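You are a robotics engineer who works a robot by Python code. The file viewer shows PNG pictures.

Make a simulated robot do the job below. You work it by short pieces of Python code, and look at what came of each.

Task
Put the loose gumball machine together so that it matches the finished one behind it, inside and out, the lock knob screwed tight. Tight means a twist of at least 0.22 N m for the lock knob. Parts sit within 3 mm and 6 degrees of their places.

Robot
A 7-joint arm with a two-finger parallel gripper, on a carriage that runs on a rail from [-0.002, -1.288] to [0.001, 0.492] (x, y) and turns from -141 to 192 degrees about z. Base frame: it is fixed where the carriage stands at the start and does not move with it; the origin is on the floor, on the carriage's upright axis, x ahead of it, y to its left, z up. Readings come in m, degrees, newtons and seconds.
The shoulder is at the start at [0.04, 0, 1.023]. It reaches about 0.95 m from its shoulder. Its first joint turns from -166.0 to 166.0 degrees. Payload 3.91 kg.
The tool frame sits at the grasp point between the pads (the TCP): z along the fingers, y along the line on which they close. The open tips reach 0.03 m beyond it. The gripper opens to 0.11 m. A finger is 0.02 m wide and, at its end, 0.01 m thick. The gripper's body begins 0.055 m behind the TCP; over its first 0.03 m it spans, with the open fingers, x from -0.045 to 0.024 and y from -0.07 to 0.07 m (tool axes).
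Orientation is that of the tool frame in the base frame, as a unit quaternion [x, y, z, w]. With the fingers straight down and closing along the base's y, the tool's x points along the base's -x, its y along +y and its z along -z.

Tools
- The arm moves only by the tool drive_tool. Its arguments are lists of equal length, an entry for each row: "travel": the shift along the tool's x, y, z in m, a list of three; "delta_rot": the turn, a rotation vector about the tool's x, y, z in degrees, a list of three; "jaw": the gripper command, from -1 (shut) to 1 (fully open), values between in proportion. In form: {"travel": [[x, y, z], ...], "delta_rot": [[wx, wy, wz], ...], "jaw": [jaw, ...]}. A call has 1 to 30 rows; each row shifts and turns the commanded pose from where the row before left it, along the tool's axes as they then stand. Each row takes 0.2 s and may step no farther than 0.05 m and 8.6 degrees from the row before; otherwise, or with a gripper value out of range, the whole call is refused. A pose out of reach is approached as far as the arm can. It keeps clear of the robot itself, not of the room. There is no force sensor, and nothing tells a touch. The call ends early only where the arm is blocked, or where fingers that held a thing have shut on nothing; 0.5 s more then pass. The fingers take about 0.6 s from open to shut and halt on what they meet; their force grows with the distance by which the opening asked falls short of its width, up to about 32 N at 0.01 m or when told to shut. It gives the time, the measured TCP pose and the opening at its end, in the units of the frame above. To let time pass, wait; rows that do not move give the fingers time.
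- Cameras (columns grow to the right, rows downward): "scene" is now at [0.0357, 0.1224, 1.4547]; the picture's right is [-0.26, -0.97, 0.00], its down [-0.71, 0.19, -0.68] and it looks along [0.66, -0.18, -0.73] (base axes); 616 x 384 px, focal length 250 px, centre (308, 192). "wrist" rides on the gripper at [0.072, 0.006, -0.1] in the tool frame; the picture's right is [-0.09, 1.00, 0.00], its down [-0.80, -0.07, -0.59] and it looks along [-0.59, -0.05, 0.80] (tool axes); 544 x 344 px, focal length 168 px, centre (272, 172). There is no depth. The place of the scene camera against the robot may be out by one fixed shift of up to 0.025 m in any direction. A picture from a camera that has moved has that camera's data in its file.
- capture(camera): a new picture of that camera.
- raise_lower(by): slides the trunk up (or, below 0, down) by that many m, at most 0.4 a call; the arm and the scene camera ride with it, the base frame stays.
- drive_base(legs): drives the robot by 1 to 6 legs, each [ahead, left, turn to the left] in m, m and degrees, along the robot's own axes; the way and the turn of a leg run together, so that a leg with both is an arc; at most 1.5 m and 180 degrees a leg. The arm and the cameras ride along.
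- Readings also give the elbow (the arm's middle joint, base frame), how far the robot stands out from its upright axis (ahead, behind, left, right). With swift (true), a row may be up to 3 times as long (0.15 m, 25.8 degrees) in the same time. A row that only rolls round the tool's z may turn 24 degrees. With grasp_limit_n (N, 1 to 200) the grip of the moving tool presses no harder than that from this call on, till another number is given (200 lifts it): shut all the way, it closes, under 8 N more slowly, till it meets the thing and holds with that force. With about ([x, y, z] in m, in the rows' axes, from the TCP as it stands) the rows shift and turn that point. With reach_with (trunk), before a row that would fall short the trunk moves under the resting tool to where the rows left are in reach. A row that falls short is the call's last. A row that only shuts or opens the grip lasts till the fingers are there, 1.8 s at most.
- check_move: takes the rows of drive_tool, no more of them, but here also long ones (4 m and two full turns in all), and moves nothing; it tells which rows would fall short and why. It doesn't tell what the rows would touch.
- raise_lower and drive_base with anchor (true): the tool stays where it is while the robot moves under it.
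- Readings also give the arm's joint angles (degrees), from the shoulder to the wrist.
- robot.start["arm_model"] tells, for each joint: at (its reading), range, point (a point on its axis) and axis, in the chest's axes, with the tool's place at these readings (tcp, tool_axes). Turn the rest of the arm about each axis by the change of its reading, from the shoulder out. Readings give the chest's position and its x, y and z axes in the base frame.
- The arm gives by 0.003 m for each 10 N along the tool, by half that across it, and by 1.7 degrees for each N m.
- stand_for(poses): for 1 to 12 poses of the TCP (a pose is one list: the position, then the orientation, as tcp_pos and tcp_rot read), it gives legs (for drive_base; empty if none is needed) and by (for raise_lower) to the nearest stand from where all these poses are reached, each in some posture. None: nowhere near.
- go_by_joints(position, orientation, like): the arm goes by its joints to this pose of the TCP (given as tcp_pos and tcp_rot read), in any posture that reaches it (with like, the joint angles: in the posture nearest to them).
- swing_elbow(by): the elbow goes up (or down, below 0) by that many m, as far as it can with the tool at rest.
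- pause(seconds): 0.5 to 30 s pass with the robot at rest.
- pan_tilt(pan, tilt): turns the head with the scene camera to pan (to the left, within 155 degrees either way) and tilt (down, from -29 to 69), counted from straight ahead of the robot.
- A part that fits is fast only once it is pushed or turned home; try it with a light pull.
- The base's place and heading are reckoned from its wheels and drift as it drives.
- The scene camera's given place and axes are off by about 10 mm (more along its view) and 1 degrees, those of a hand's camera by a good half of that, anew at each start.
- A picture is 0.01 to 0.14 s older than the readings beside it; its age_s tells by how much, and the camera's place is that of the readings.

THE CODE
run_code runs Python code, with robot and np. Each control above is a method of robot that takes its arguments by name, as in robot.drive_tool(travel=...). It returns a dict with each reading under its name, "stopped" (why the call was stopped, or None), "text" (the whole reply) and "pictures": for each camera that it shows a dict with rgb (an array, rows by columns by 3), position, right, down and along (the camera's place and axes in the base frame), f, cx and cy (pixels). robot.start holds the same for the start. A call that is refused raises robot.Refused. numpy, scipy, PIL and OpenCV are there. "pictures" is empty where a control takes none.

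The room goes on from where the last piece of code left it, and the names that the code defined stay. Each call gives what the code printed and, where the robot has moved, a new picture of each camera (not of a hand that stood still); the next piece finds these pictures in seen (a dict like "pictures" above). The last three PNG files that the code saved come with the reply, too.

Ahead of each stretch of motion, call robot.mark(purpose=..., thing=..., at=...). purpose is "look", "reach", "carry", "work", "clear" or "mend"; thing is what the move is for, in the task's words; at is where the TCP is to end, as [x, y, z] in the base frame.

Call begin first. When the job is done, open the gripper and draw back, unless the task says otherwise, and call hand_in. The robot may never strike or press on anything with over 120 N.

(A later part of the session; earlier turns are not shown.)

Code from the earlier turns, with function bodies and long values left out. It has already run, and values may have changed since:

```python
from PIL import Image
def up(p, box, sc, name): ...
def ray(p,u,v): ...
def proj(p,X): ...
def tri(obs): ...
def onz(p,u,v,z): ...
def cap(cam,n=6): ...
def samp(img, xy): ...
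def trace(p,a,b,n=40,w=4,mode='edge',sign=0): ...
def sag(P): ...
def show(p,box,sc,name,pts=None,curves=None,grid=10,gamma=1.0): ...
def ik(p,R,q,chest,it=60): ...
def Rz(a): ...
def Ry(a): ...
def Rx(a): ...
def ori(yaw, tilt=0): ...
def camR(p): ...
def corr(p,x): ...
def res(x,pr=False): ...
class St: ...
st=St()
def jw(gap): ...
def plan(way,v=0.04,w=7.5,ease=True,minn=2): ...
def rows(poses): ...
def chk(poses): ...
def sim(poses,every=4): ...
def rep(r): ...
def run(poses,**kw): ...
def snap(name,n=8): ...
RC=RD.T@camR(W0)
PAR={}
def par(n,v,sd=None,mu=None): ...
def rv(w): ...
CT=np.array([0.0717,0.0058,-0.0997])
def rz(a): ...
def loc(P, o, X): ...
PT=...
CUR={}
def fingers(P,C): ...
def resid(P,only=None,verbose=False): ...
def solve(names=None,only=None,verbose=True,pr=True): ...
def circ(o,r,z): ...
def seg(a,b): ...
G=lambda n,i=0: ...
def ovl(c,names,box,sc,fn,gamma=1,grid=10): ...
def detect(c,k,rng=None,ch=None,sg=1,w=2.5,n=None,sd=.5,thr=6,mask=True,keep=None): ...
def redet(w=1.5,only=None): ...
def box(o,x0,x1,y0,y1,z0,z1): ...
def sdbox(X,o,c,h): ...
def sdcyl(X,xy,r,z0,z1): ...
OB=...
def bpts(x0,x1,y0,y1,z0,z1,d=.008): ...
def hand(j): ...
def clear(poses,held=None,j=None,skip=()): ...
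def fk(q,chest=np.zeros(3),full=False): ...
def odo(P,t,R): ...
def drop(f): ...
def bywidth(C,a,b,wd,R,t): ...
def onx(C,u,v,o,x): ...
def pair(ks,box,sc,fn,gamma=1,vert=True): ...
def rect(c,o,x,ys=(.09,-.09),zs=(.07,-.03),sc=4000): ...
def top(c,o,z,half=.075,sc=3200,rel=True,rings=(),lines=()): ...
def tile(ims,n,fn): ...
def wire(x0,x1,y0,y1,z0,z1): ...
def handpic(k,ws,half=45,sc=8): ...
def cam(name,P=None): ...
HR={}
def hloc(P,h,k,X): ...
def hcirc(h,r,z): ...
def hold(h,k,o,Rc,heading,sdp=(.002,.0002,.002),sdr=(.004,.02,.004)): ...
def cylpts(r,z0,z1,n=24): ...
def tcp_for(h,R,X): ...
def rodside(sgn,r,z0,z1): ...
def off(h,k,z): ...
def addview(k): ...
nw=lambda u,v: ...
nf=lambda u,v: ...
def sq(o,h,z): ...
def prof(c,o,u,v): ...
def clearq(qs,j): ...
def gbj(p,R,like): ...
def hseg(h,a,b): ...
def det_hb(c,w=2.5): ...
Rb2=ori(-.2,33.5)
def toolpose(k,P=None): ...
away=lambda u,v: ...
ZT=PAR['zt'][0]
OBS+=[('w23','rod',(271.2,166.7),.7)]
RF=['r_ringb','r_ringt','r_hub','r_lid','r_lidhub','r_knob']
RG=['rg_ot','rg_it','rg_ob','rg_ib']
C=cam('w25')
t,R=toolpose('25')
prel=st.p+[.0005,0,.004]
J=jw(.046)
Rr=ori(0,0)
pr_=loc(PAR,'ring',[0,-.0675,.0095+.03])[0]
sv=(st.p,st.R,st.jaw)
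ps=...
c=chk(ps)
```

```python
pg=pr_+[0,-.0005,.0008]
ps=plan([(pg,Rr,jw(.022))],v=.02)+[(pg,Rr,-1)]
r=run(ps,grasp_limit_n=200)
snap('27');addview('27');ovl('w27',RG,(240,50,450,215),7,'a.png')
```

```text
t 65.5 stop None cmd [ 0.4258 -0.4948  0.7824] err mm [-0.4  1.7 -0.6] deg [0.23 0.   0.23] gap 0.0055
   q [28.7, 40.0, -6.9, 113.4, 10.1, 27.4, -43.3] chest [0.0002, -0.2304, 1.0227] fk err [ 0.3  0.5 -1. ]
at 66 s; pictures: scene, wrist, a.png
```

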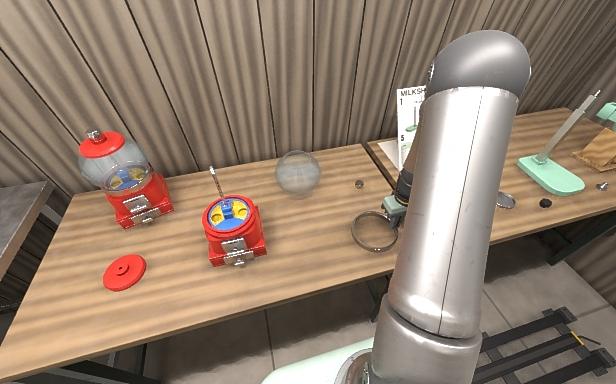

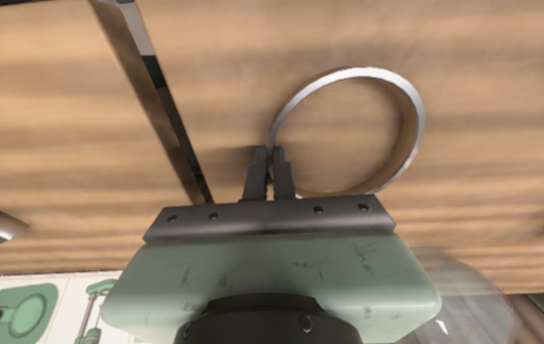

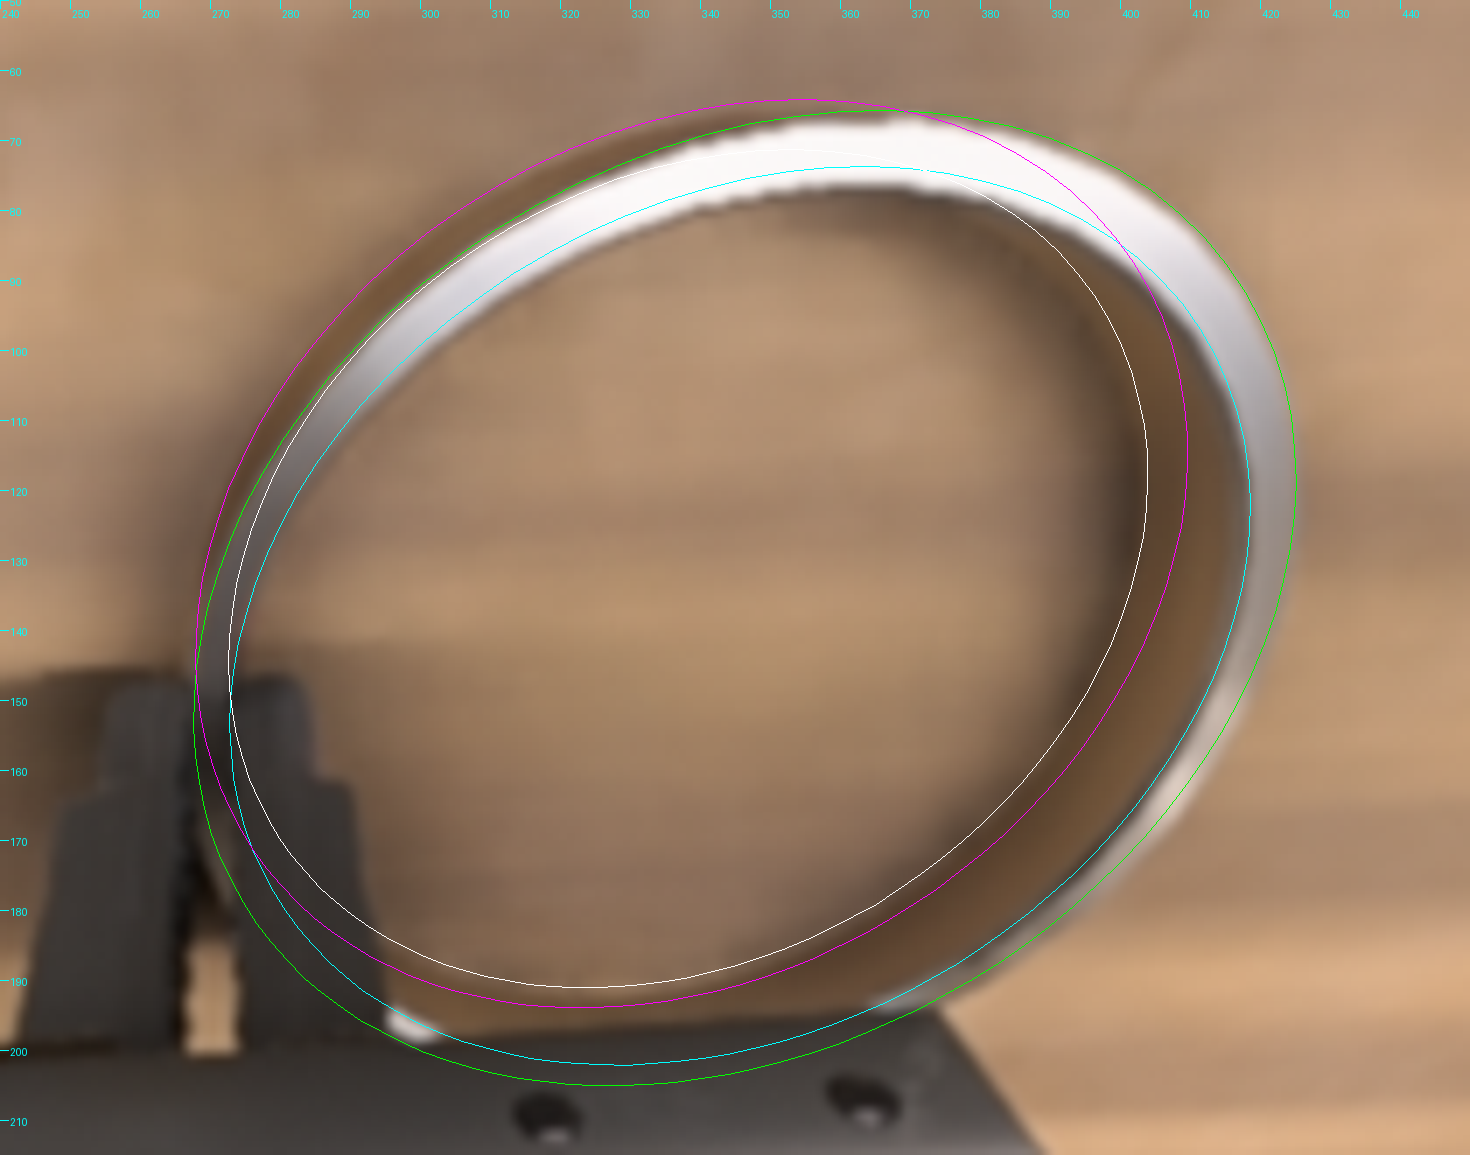

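```python
HR['hr']=Rr.T.copy();t,R=toolpose('27');x=(R@HR['hr']).T@(loc(PAR,'ring',[0,0,0])[0]-t);print(x)
par('hr',np.r_[x+[.001,0,0],0,0,0],[.003,.001,.004,.06,.03,.0001])
CUR.update(hr_ot=hcirc('hr',G('rgs',0),G('rgs',2)),hr_it=hcirc('hr',G('rgs',1),G('rgs',2)),hr_ob=hcirc('hr',G('rgs',0),lambda P:0),hr_ib=hcirc('hr',lambda P:.0642,lambda P:0))
HRG=['hr_ot','hr_it','hr_ob','hr_ib']
BX,BY=PAR['base'][:2];pseat=tcp_for('hr',Rr,[BX,BY,ZT+.125])
robot.mark(purpose='carry',thing='chrome ring',at=pseat.tolist())
ps=plan([(pg+[.002,.008,.05],Rr,-1),((.49,-.20,1.08),Rr,-1)])
clear(ps,(cylpts(.071,-.01,.02,40)+PAR['hr'][:3])@HR['hr'].T,jw(.006))
r=run(ps)
snap('28');addview('28');ovl('w28',HRG,(240,50,450,215),7,'a.png')
```

```text
[-0.0005  0.0682 -0.0404]
13 rows; {'table/hand': (26, 0), 'table/held': (5, 0)}
t 68.6 stop None cmd [ 0.49 -0.2   1.08] err mm [1.7 0.7 0.8] deg [-0.11  0.    0.11] gap 0.0054
   q [-6.2, 10.3, -2.5, 102.6, 0.4, 67.1, 3.5] chest [0.0001, -0.2305, 1.0231] fk err [ 0.5 -0.1  0. ]
at 69 s; pictures: scene, wrist, a.png
```

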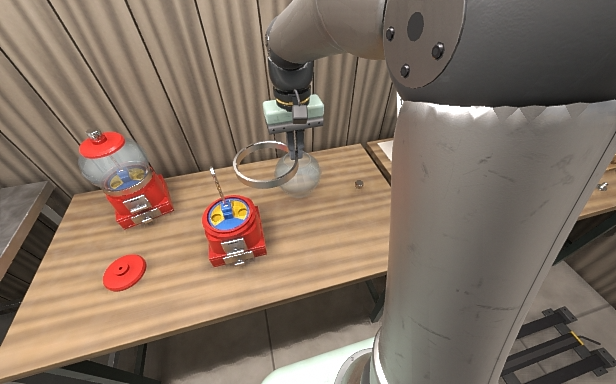

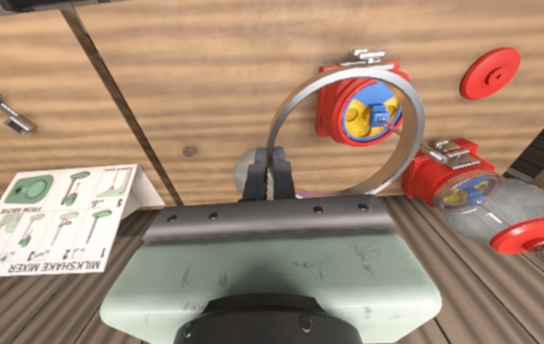

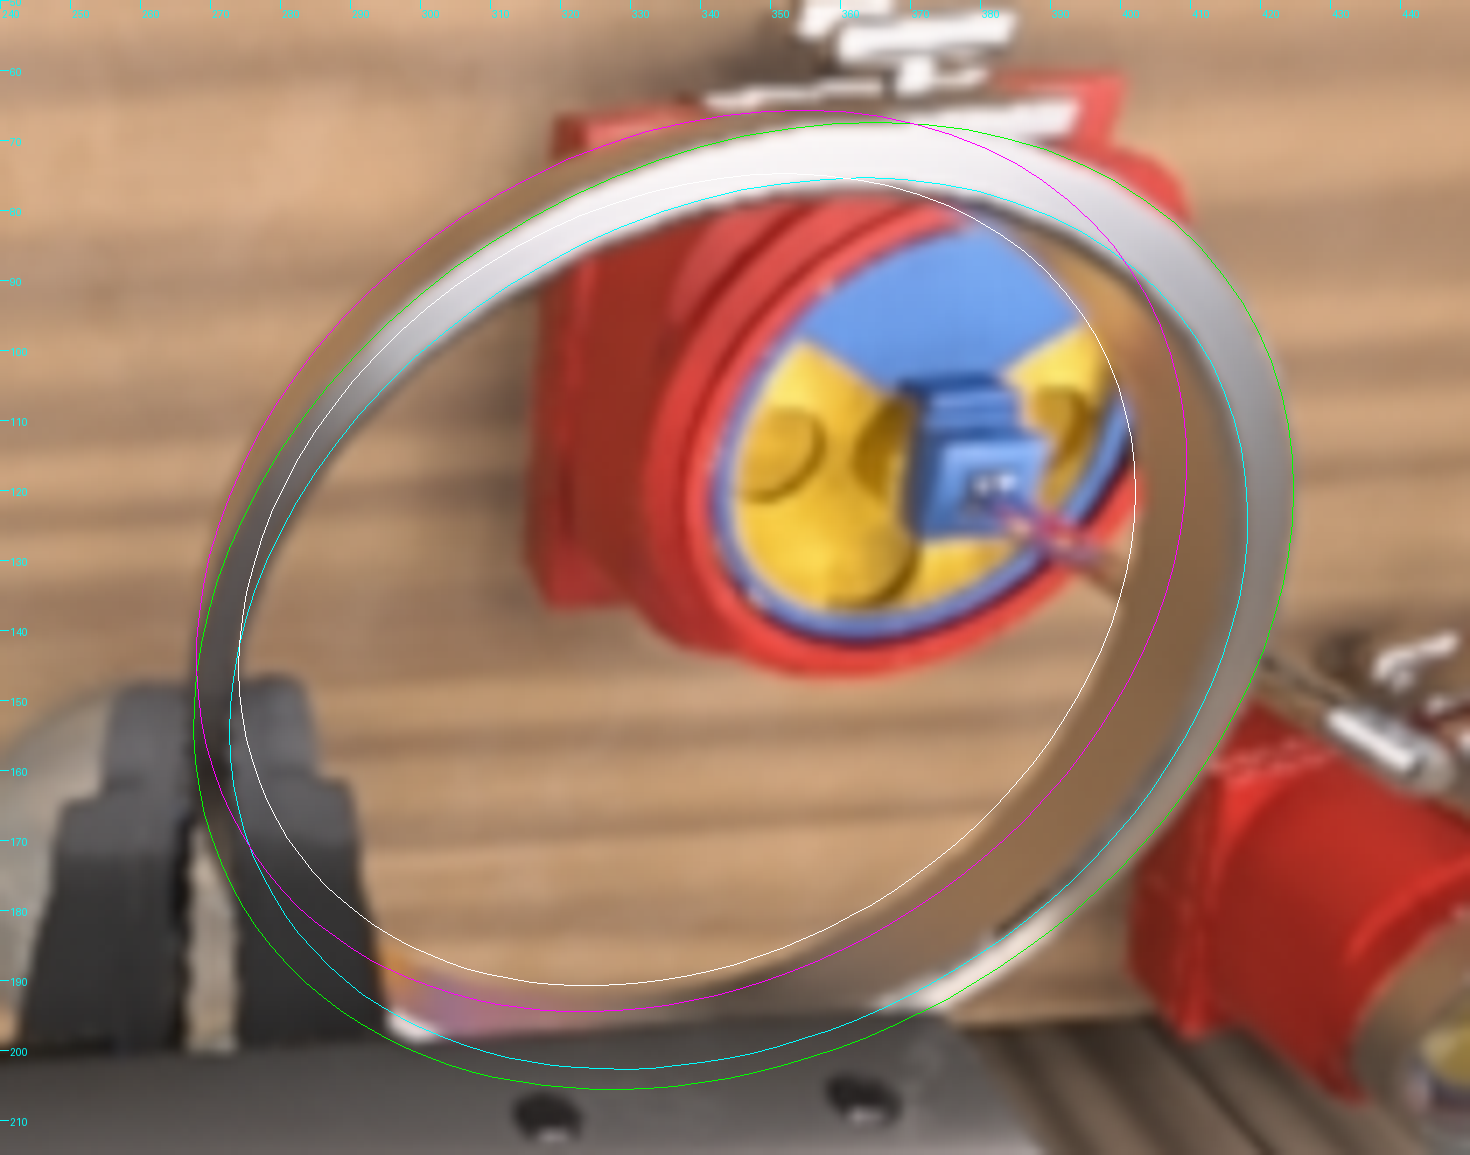

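```python
pa=tcp_for('hr',Rr,[BX,BY,ZT+.140])
ps=plan([((.503,-.16,1.098),Rr,-1),((pa[0],pa[1]-.008,1.09),Rr,-1),((pa[0],pa[1]-.002,1.0),Rr,-1),(pa,Rr,-1)],v=.035)
clear(ps,(cylpts(.068,0,.02,80)+PAR['hr'][:3])@HR['hr'].T,jw(.006));print(chk(ps))
r=run(ps)
snap('29');addview('29');ovl('w29',HRG+['neck_i','neck_o'],(240,40,450,215),7,'a.png');ovl('s29',HRG+['neck_i','neck_o'],(190,175,280,255),12,'b.png')
```

```text
10 rows; {'rod/held': (23, 2), 'rod/hand': (10, 9), 'body/hand': (25, 9), 'body/held': (15, 9), 'neck/hand': (17, 9), 'neck/held': (8, 9), 'rod/wrist': (22, 9), 'coin/held': (30, 9)}
every row is in reach
t 70.9 stop None cmd [ 0.5196 -0.0773  0.9228] err mm [ 1.1  0.9 -1.4] deg [-0.11 -0.11  0.11] gap 0.0054
   q [-16.2, 28.0, 2.2, 104.2, -1.5, 47.8, 18.9] chest [0.0002, -0.2304, 1.0231] fk err [ 0.4  0.8 -0.6]
at 71 s; pictures: scene, wrist, a.png, b.png
```

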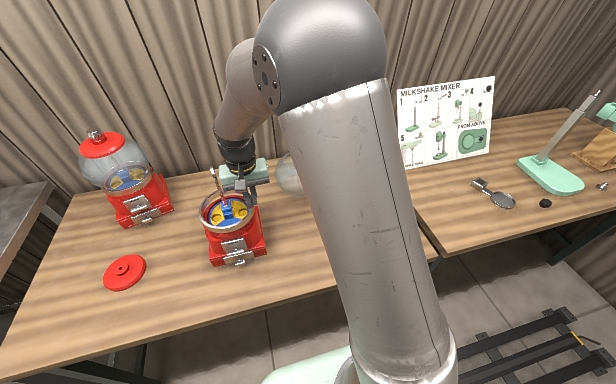

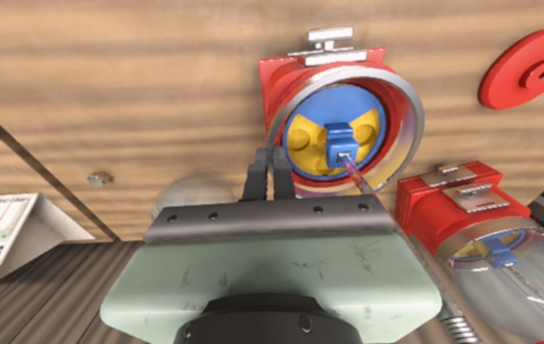

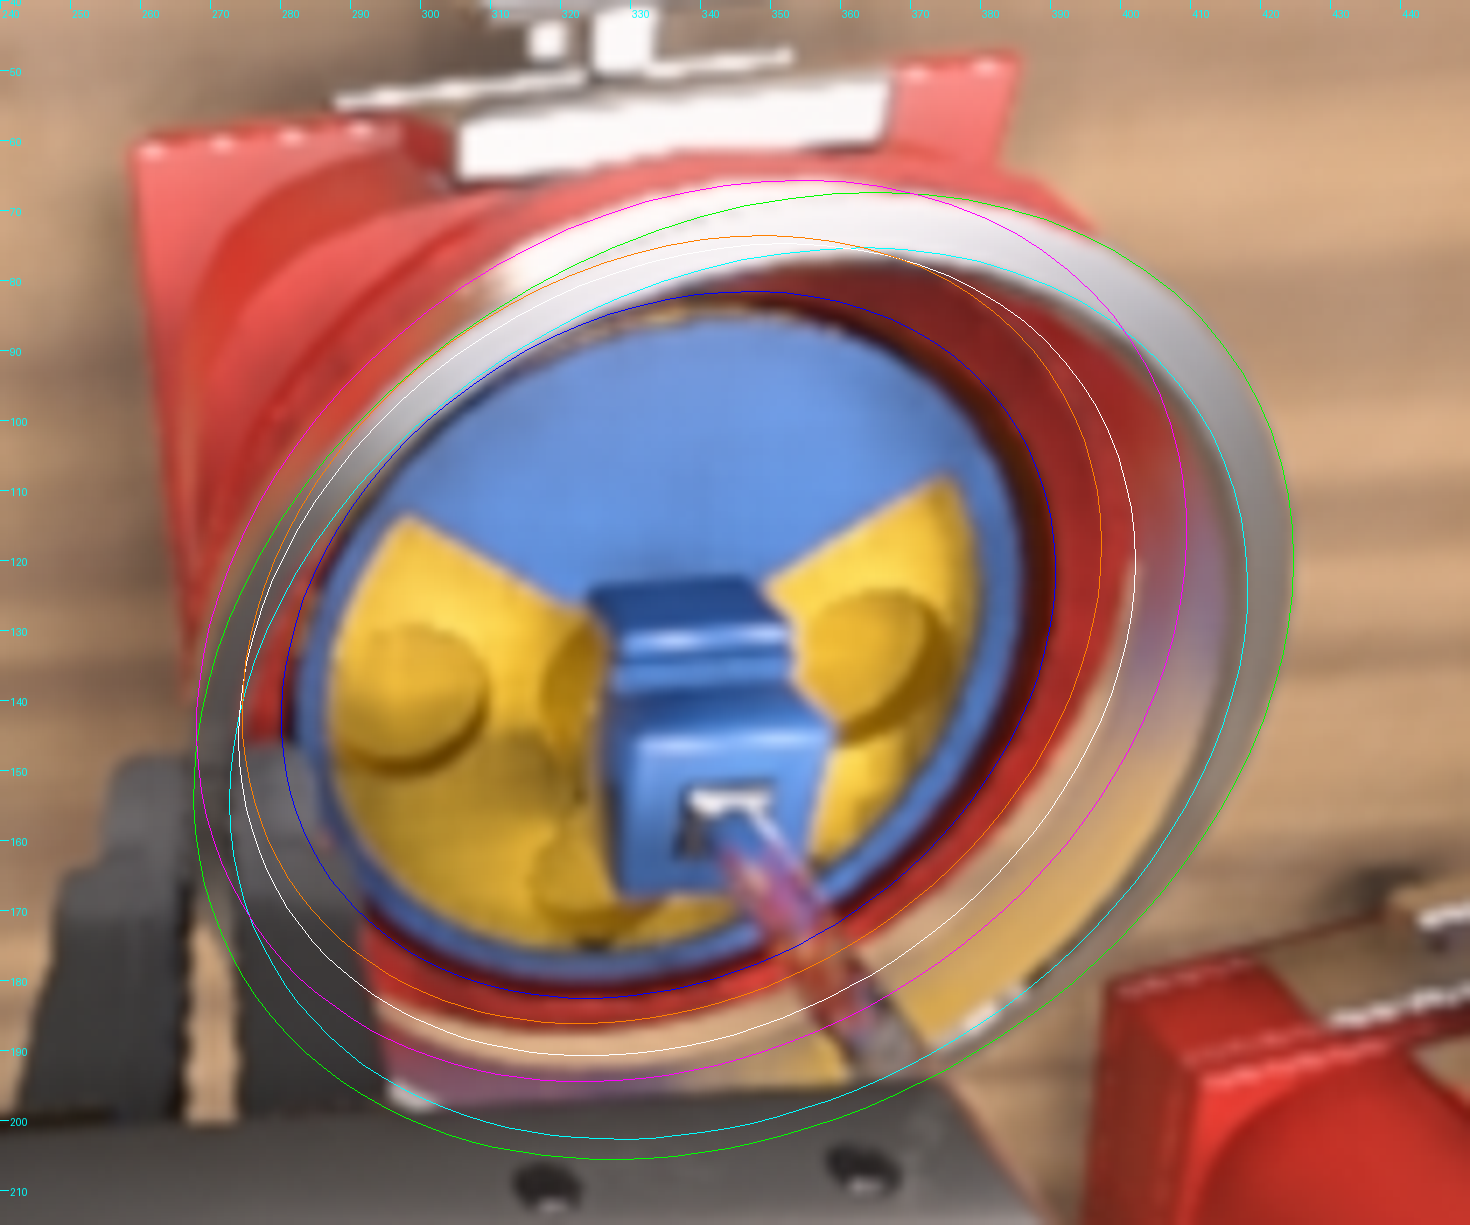

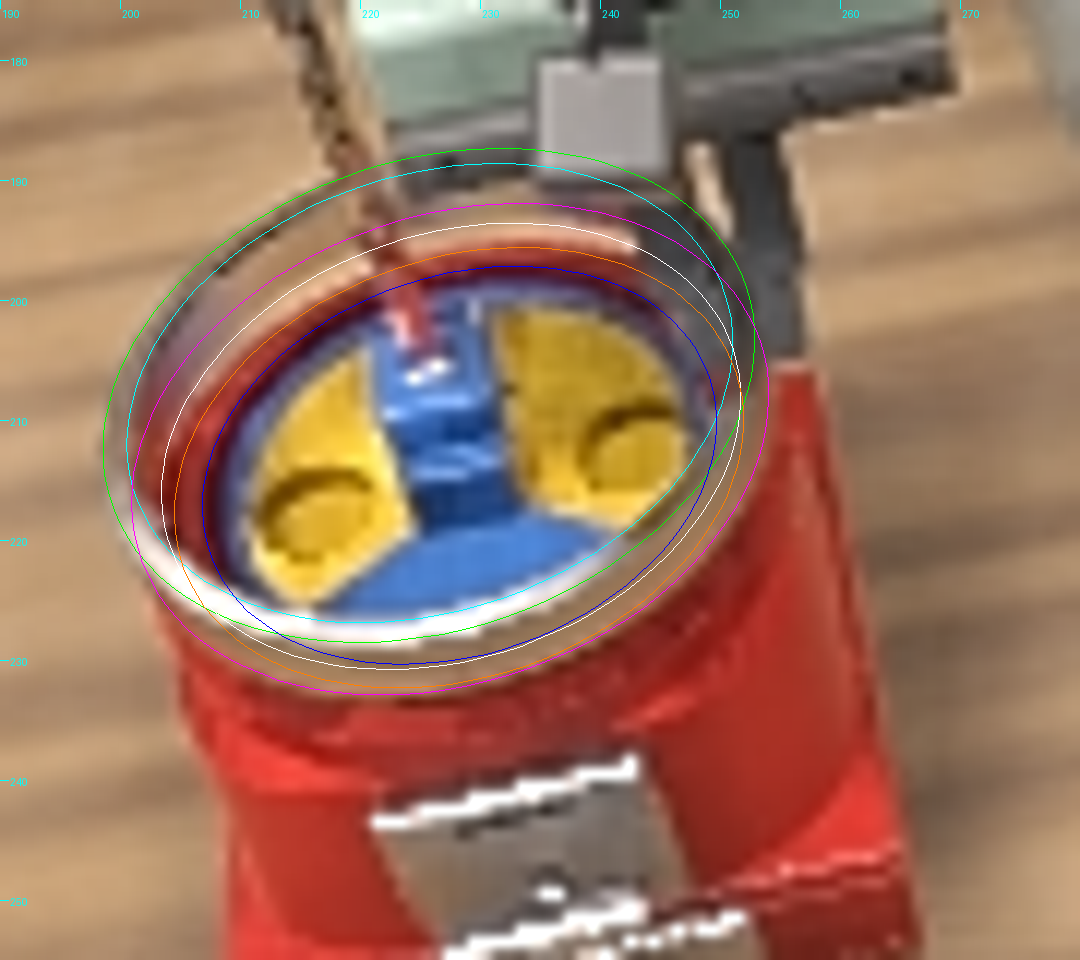

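```python
par('rgi',[.0645]);CUR['hr_ib']=hcirc('hr',G('rgi'),lambda P:0)
detect('w26','rg_ot',(125,235),'B',1,w=2);detect('w26','rg_it',(70,235),'B',-1,w=2)
drop(lambda c,k:k[:2]=='rg' and c[0]=='s')
for c in('w28','w29'):
    detect(c,'hr_it',(110,235),'B',-1,w=2.5);detect(c,'hr_ot',(215,240) if c=='w28' else(120,150),'B',1,w=2)
CUR['hr_ot2']=CUR['hr_ot'];detect('w29','hr_ot2',(50,105),'R',-1,w=2);detect('w28','hr_ot2',(82,105),'R',-1,w=2)
detect('w29','hr_ib',[(-28,22),(45,75)],'R',1,w=2.5,mask=False);detect('w28','hr_ib',(-28,70),'R',1,w=2.5,mask=False)
detect('w29','neck_o',[(-28,22),(48,70)],'red',1,w=2);detect('w29','neck_i',[(-25,20),(50,150)],'R',-1,w=2)
CUR['bFt']=CUR['bFLtbFRt'];detect('w29','bFt',[(.03,.14),(.76,.97)],'red',0);detect('w29','bFRtbBRt',(.03,.5),'red',0)
OBS+=[('w28','rod',(443.5,159.5),1.)];detect('w28','neck_o',(-20,35),'red',1,w=2);detect('w28','bFRbbBRb',(.3,.9),'red',0)
solve(verbose=False,pr=['toff','zt','base','hr','rgs','rgi','neck','rod','d26','d28','d29'])
resid(PAR,lambda c,k:c[1:] in('28','29'),True);print();e=off('hr','29',0)
```

```text
zt [0.7422] +- [0.0009]
base [ 0.5202 -0.0091 -0.0046] +- [0.0002 0.0003 0.0017]
rod [0.2976] +- [0.0007]
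neck [0.0574 0.0635 0.1332] +- [0.0001 0.0001 0.0002]
toff [-0.0007 -0.0005 -0.0001] +- [0.0006 0.0003 0.0008]
rgs [0.0715 0.0662 0.0181] +- [0.0004 0.0004 0.0008]
d26 [ 0.0003 -0.0008 -0.0007 -0.0002 -0.0002 -0.0001] +- [0.0007 0.0007 0.0006 0.0012 0.0012 0.0012]
hr [ 0.0017  0.0678 -0.0393 -0.0117  0.0086 -0.    ] +- [0.0007 0.0004 0.0011 0.003  0.0045 0.0001]
d28 [-0.0016  0.0007 -0.0007  0.0002  0.001   0.0007] +- [0.0006 0.0005 0.0007 0.0011 0.0012 0.0012]
d29 [ 0.0008  0.0011 -0.0017 -0.0009 -0.0013  0.0005] +- [0.0004 0.0003 0.0003 0.0012 0.0012 0.0011]
rgi [0.0649] +- [0.0007]
w28 rod [0.3 2.2]
w28 hr_it 30 m-0.08 s0.30 | w28 hr_ot 8 m-0.13 s0.46 | w29 hr_it 30 m0.10 s0.30 | w29 hr_ot 8 m0.06 s0.19 | w29 hr_ot2 18 m0.09 s0.11 | w28 hr_ot2 3 m-0.04 s0.12 | w29 hr_ib 22 m-0.04 s0.73 | w28 hr_ib 30 m-0.10 s0.54 | w29 neck_o 17 m-0.56 s0.22 | w29 neck_i 29 m0.25 s0.46 | w29 bFt 15 m-0.39 s0.21 | w29 bFRtbBRt 18 m0.07 s0.09 | w28 neck_o 8 m-0.27 s0.19 | w28 bFRbbBRb 11 m-0.04 s0.14 | 
part-rod mm [  2.8   0.8 139.5] axis deg [0.23 0.74] tool-cmd [ 1.6  1.2 -1.8]
at 71 s; pictures: none, as the robot has not moved
```

```python
ovl('w29',HRG+['hr_ot2','neck_i','neck_o','bFt','bFRtbBRt'],(250,40,435,205),8,'a.png')
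show(cam('w29'),(420,285,500,344),12,'b.png')
```

```text
at 71 s; pictures: a.png, b.png
```

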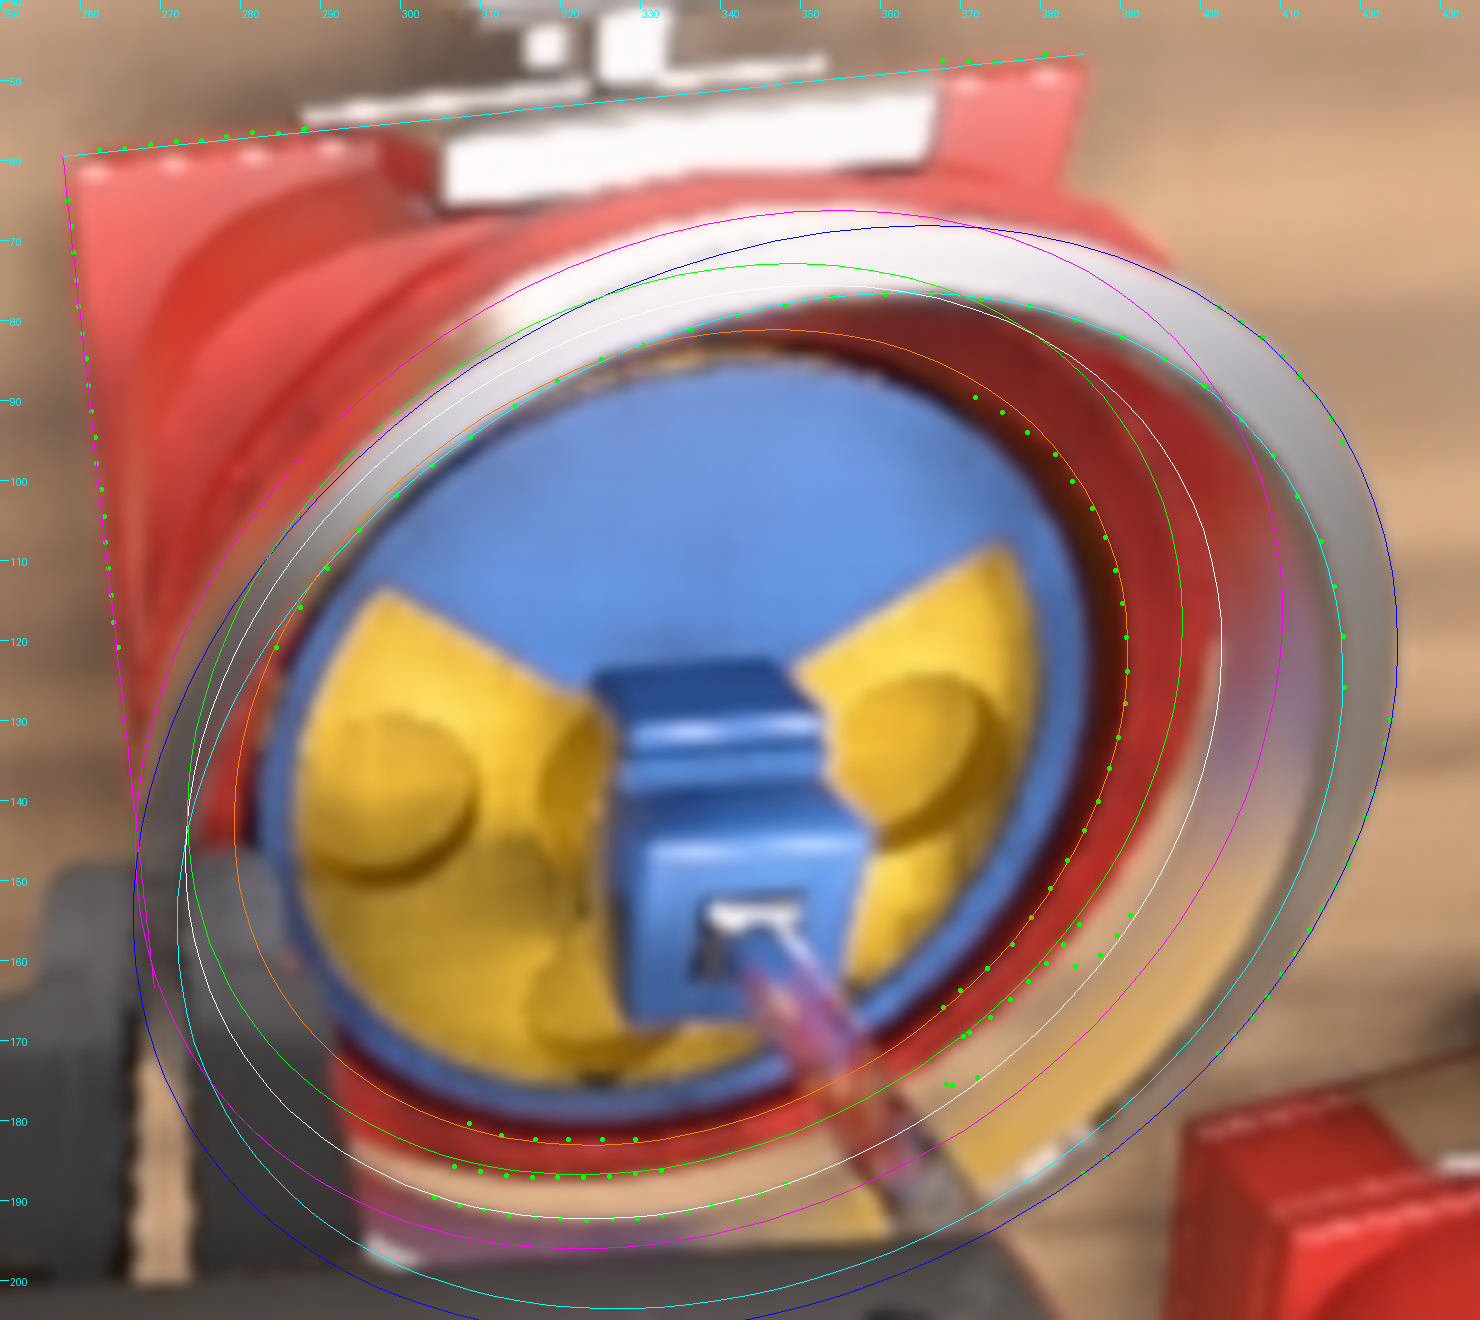

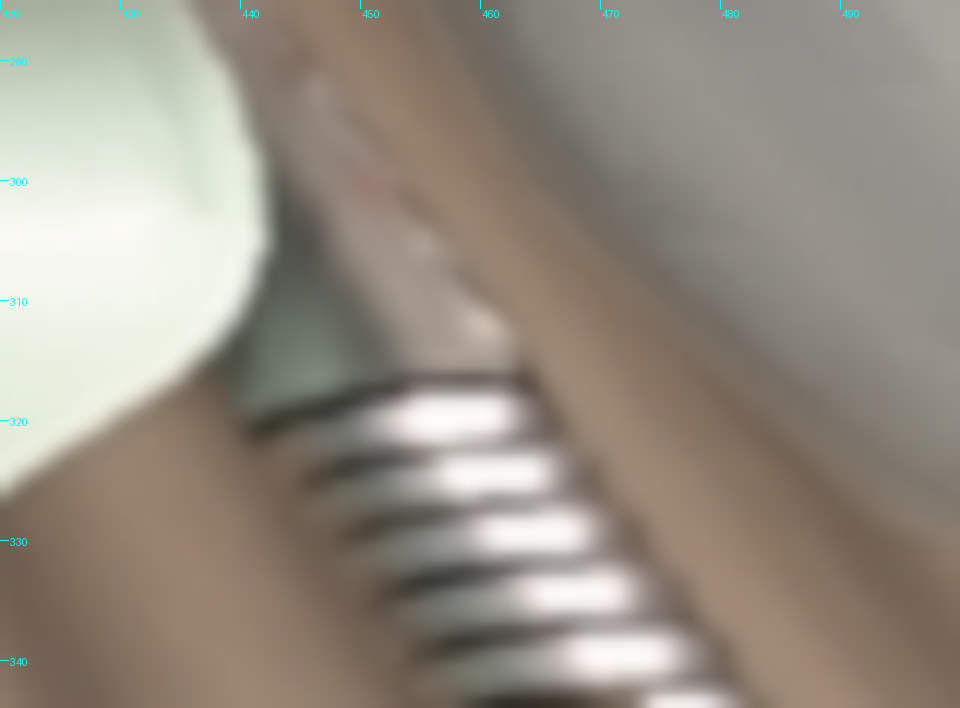

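```python
Rr2=Rx(.6)@Rr;p0=st.p.copy()
r=run([(p0+[-.0022,-.0009,-z],Rr2,-1) for z in(.002,.005,.008,.011,.014,.0165)])
snap('30');addview('30')
ovl('w30',['hr_ot','hr_it','hr_ib','neck_i','neck_o'],(250,40,435,205),8,'a.png');ovl('s30',['hr_ot','hr_ob'],(190,175,280,255),10,'b.png')
```

```text
t 72.3 stop None cmd [ 0.5174 -0.0782  0.9063] err mm [-0.4 -0.6  1.6] deg [ 0.09 -0.    0.11] gap 0.0054
   q [-15.5, 29.1, 2.5, 105.3, -0.8, 45.4, 18.1] chest [-0.0, -0.2304, 1.0232] fk err [ 1.2 -0.1  0.9]
at 72 s; pictures: scene, wrist, a.png, b.png
```

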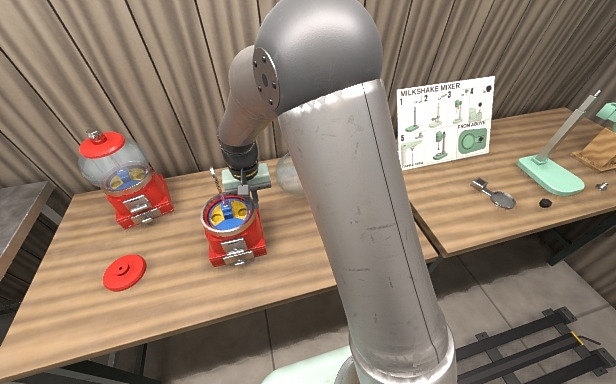

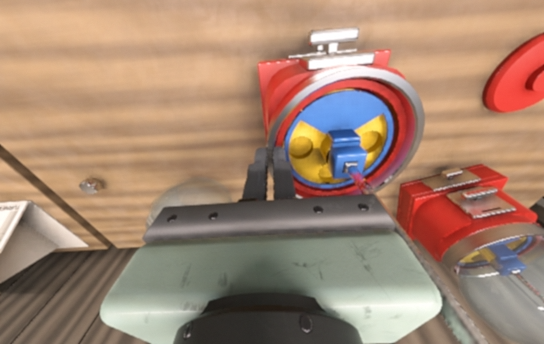

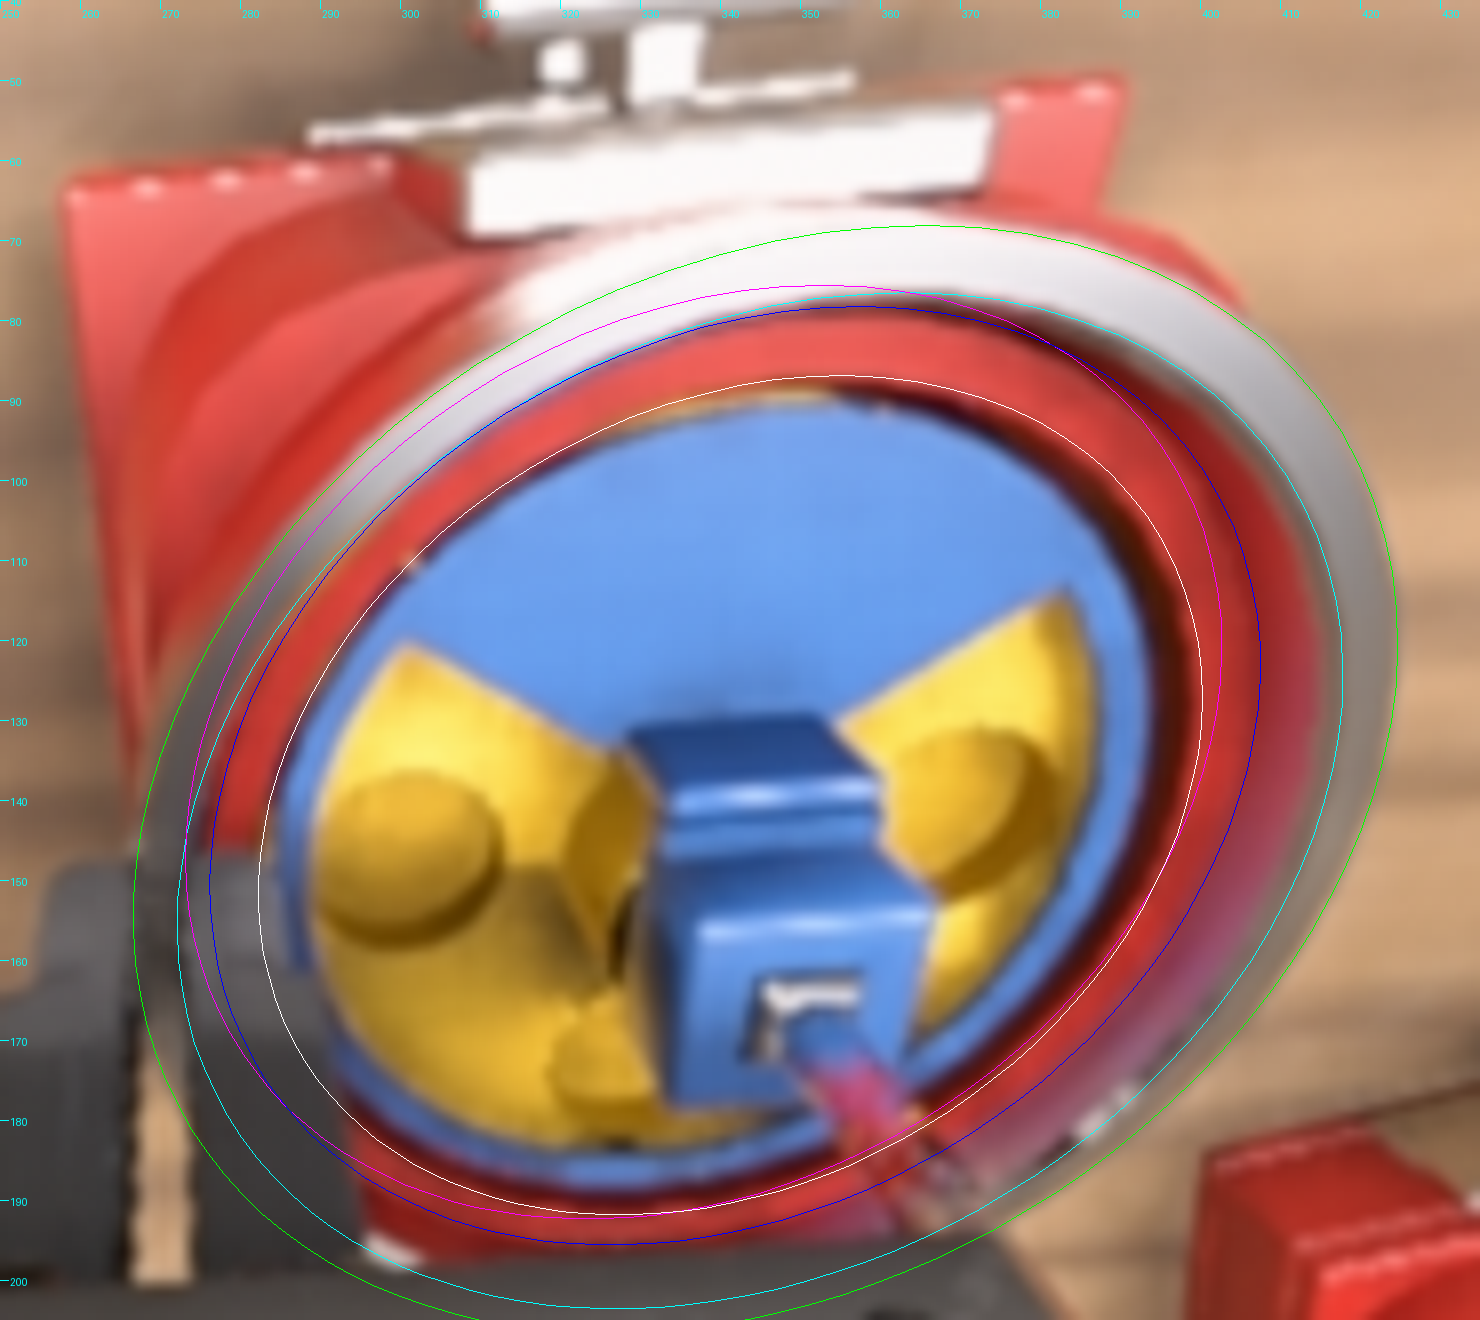

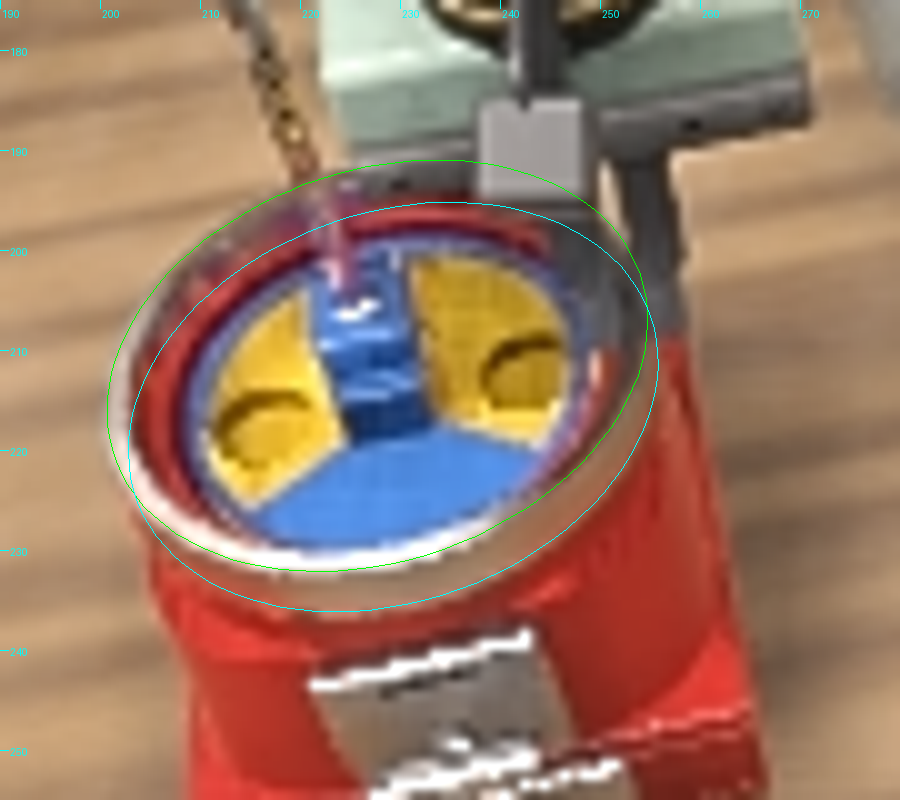

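```python
off('hr','30',0)
par('globe',[.695,-.246,0]);par('gls',[.045,.128,.118,.062,.012,.083,.06])
CUR.update(gl_top=circ('globe',G('gls',0),G('gls',1)),gl_nb=circ('globe',G('gls',0),G('gls',2)),gl_foot=circ('globe',G('gls',3),lambda P:0),gl_ft=circ('globe',G('gls',3),G('gls',4)),gl_mid=circ('globe',G('gls',5),G('gls',6)))
GB=['gl_top','gl_nb','gl_foot','gl_ft','gl_mid']
def auto(c,names,size=720,pad=8,gamma=1,draw=True,stretch=False):
    C=cam(c);uv=np.vstack([proj(C,CUR[k](PAR,np.linspace(0,6.28 if CUR[k].closed else 1,40),C)) for k in names]);m=((uv.min(0)+uv.max(0))/2).astype(int);h=int((uv.max(0)-uv.min(0)).max()/2+pad)
    ovl(c,names if draw else [],(m[0]-h,m[1]-h,m[0]+h,m[1]+h),size/(2*h)+1e-6,'/tmp/t.bmp',gamma=gamma);im=np.array(Image.open('/tmp/t.bmp'))[:size,:size]
    if stretch:im=np.clip((im-128.)*2+128,0,255).astype(np.uint8)
    return im
tile([auto(c,GB,stretch=True) for c in('w14','w25','w26','s26')],2,'a.png')
```

```text
part-rod mm [ -0.   -1.6 126.3] axis deg [ 0.53 -0.04] tool-cmd [ 1.2 -0.8  0.5]
at 72 s; pictures: a.png
```

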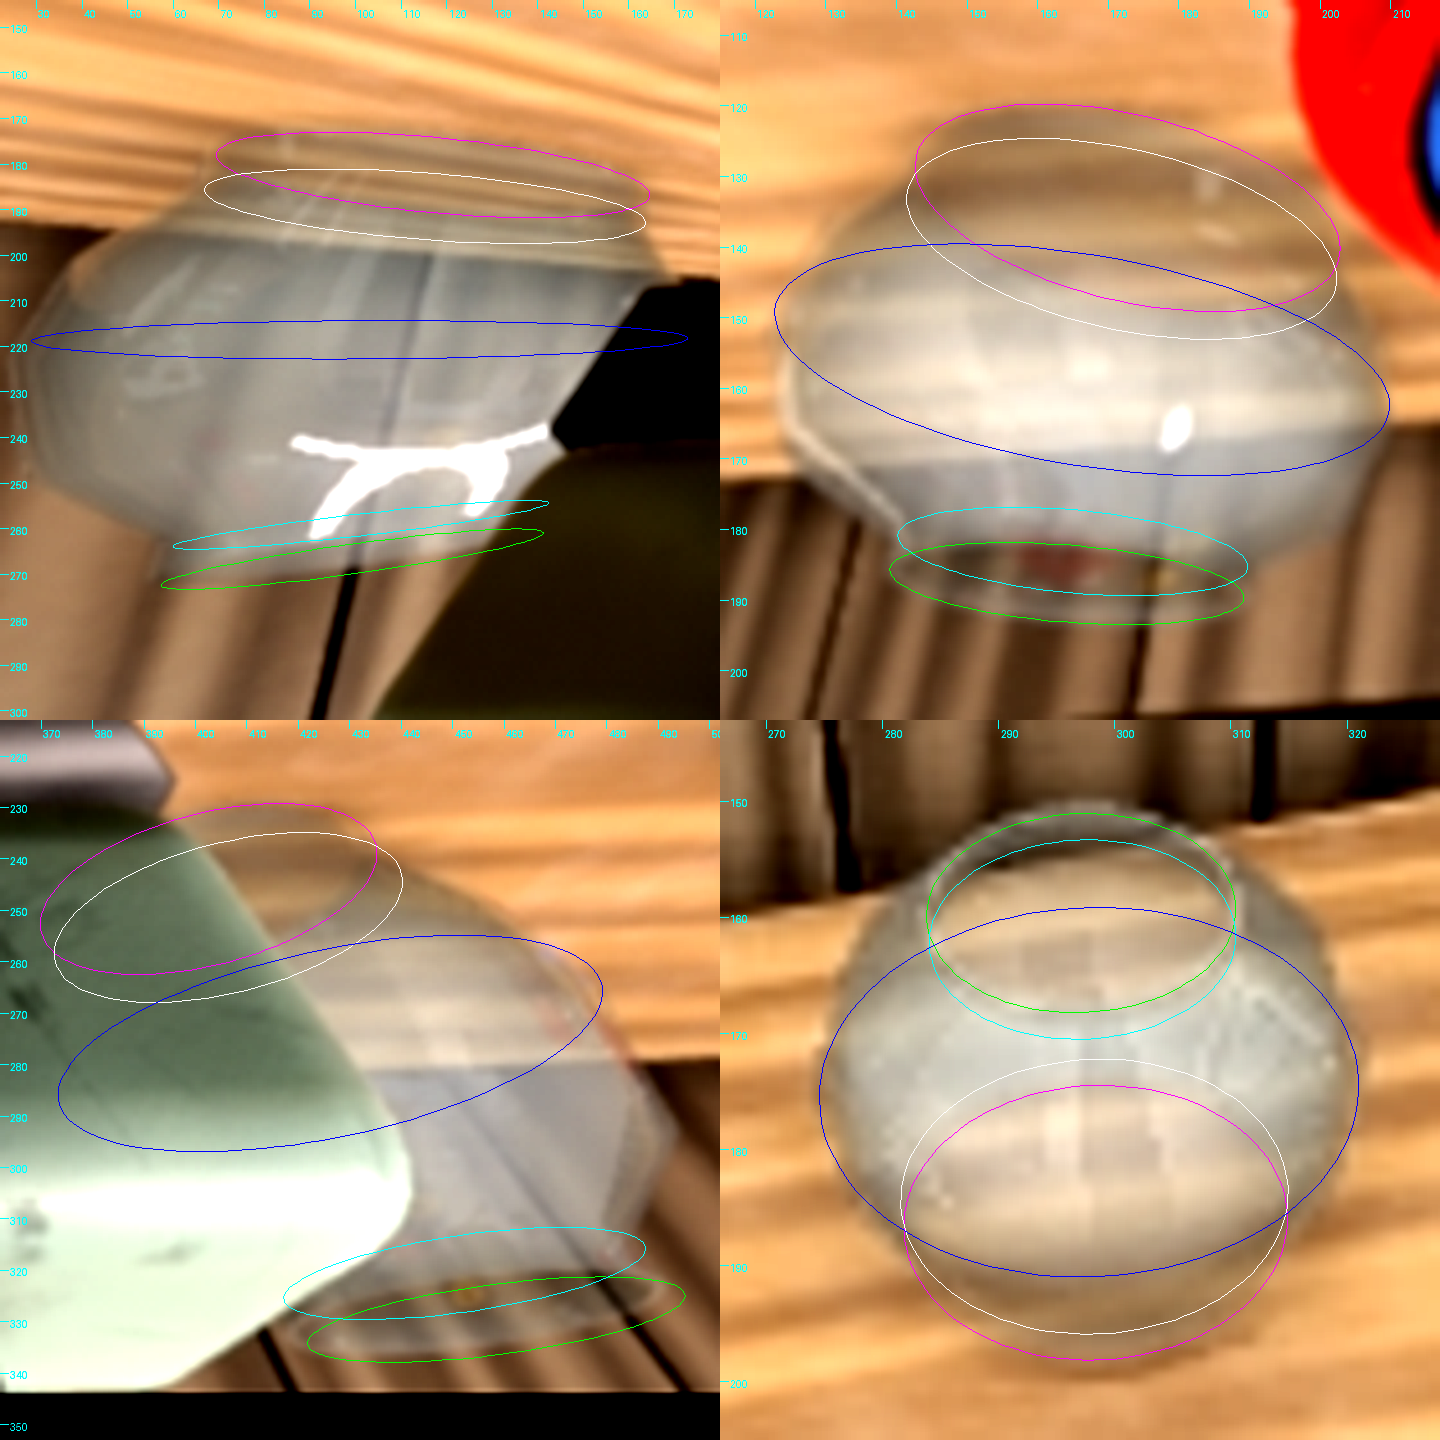

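```python
p0=st.p.copy()
robot.mark(purpose='work',thing='chrome ring',at=(p0+[0,0,-.002]).tolist())
r=run([(p0+[0,0,-.002],Rr2,-1)])
J=jw(.024);prel=p0+[0,0,.0012]
pgl=np.array([.6962,-.246,ZT+.1185+.03])
ps=[(prel,Rr2,-1),(prel,Rr2,J)]
sv=(st.p,st.R,st.jaw);st.p,st.R,st.jaw=ps[-1]
ps+=plan([(prel+[.001,-.002,.022],Rr,J),((.56,-.125,.945),Rr,jw(.05)),(pgl+[-.01,.008,.042],Rr,1),(pgl+[0,0,.028],Rr,1)])
st.p,st.R,st.jaw=sv
clear(ps[1:]);c=chk(ps);print(c)
if 'every' in c and r['tcp_pos'][2]-st.p[2]>.002:
    robot.mark(purpose='clear',thing='chrome ring',at=prel.tolist());r=run(ps[:2])
    robot.mark(purpose='reach',thing='glass globe',at=pgl.tolist());r=run(ps[2:])
    snap('31');addview('31');tile([auto('w31',GB,stretch=True),auto('w31',GB,stretch=True,draw=False)],2,'a.png')
    CUR.update(b_ringb=circ('base',G('rgs',0),lambda P:.125),b_ringt=circ('base',G('rgs',0),lambda P:.1435));tile([auto('s31',['b_ringb','b_ringt'])],1,'b.png')
```

```text
t 72.7 stop None cmd [ 0.5174 -0.0782  0.9043] err mm [-0.4 -0.6  3.6] deg [ 0.09 -0.    0.11] gap 0.0054
   q [-15.5, 29.1, 2.5, 105.3, -0.8, 45.5, 18.1] chest [-0.0002, -0.2305, 1.0233] fk err [ 0.7 -0.4  3. ]
10 rows; {'body/hand': (10, 0), 'neck/hand': (2, 0), 'rod/hand': (12, 0), 'rod/wrist': (17, 0), 'rod/arm': (39, 0), 'wheel/hand': (32, 0), 'blue/hand': (31, 0), 'globe/hand': (18, 9)}
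every row is in reach
t 73.4 stop None cmd [ 0.5174 -0.0782  0.9075] err mm [-0.5 -0.7 -0.1] deg [ 0.09 -0.    0.11] gap 0.024
   q [-15.5, 29.1, 2.5, 105.4, -0.8, 45.4, 18.1] chest [0.0001, -0.2304, 1.0231] fk err [ 0.6 -0.4 -0.9]
t 75.7 stop None cmd [ 0.6962 -0.246   0.9189] err mm [ 1.   0.6 -0.1] deg [-0.11 -0.11  0.11] gap 0.1099
   q [1.3, 49.5, 0.3, 65.5, -0.3, 64.9, -1.2] chest [0.0001, -0.2303, 1.0232] fk err [-0.2  1.3 -0.5]
at 76 s; pictures: scene, wrist, a.png, b.png
```

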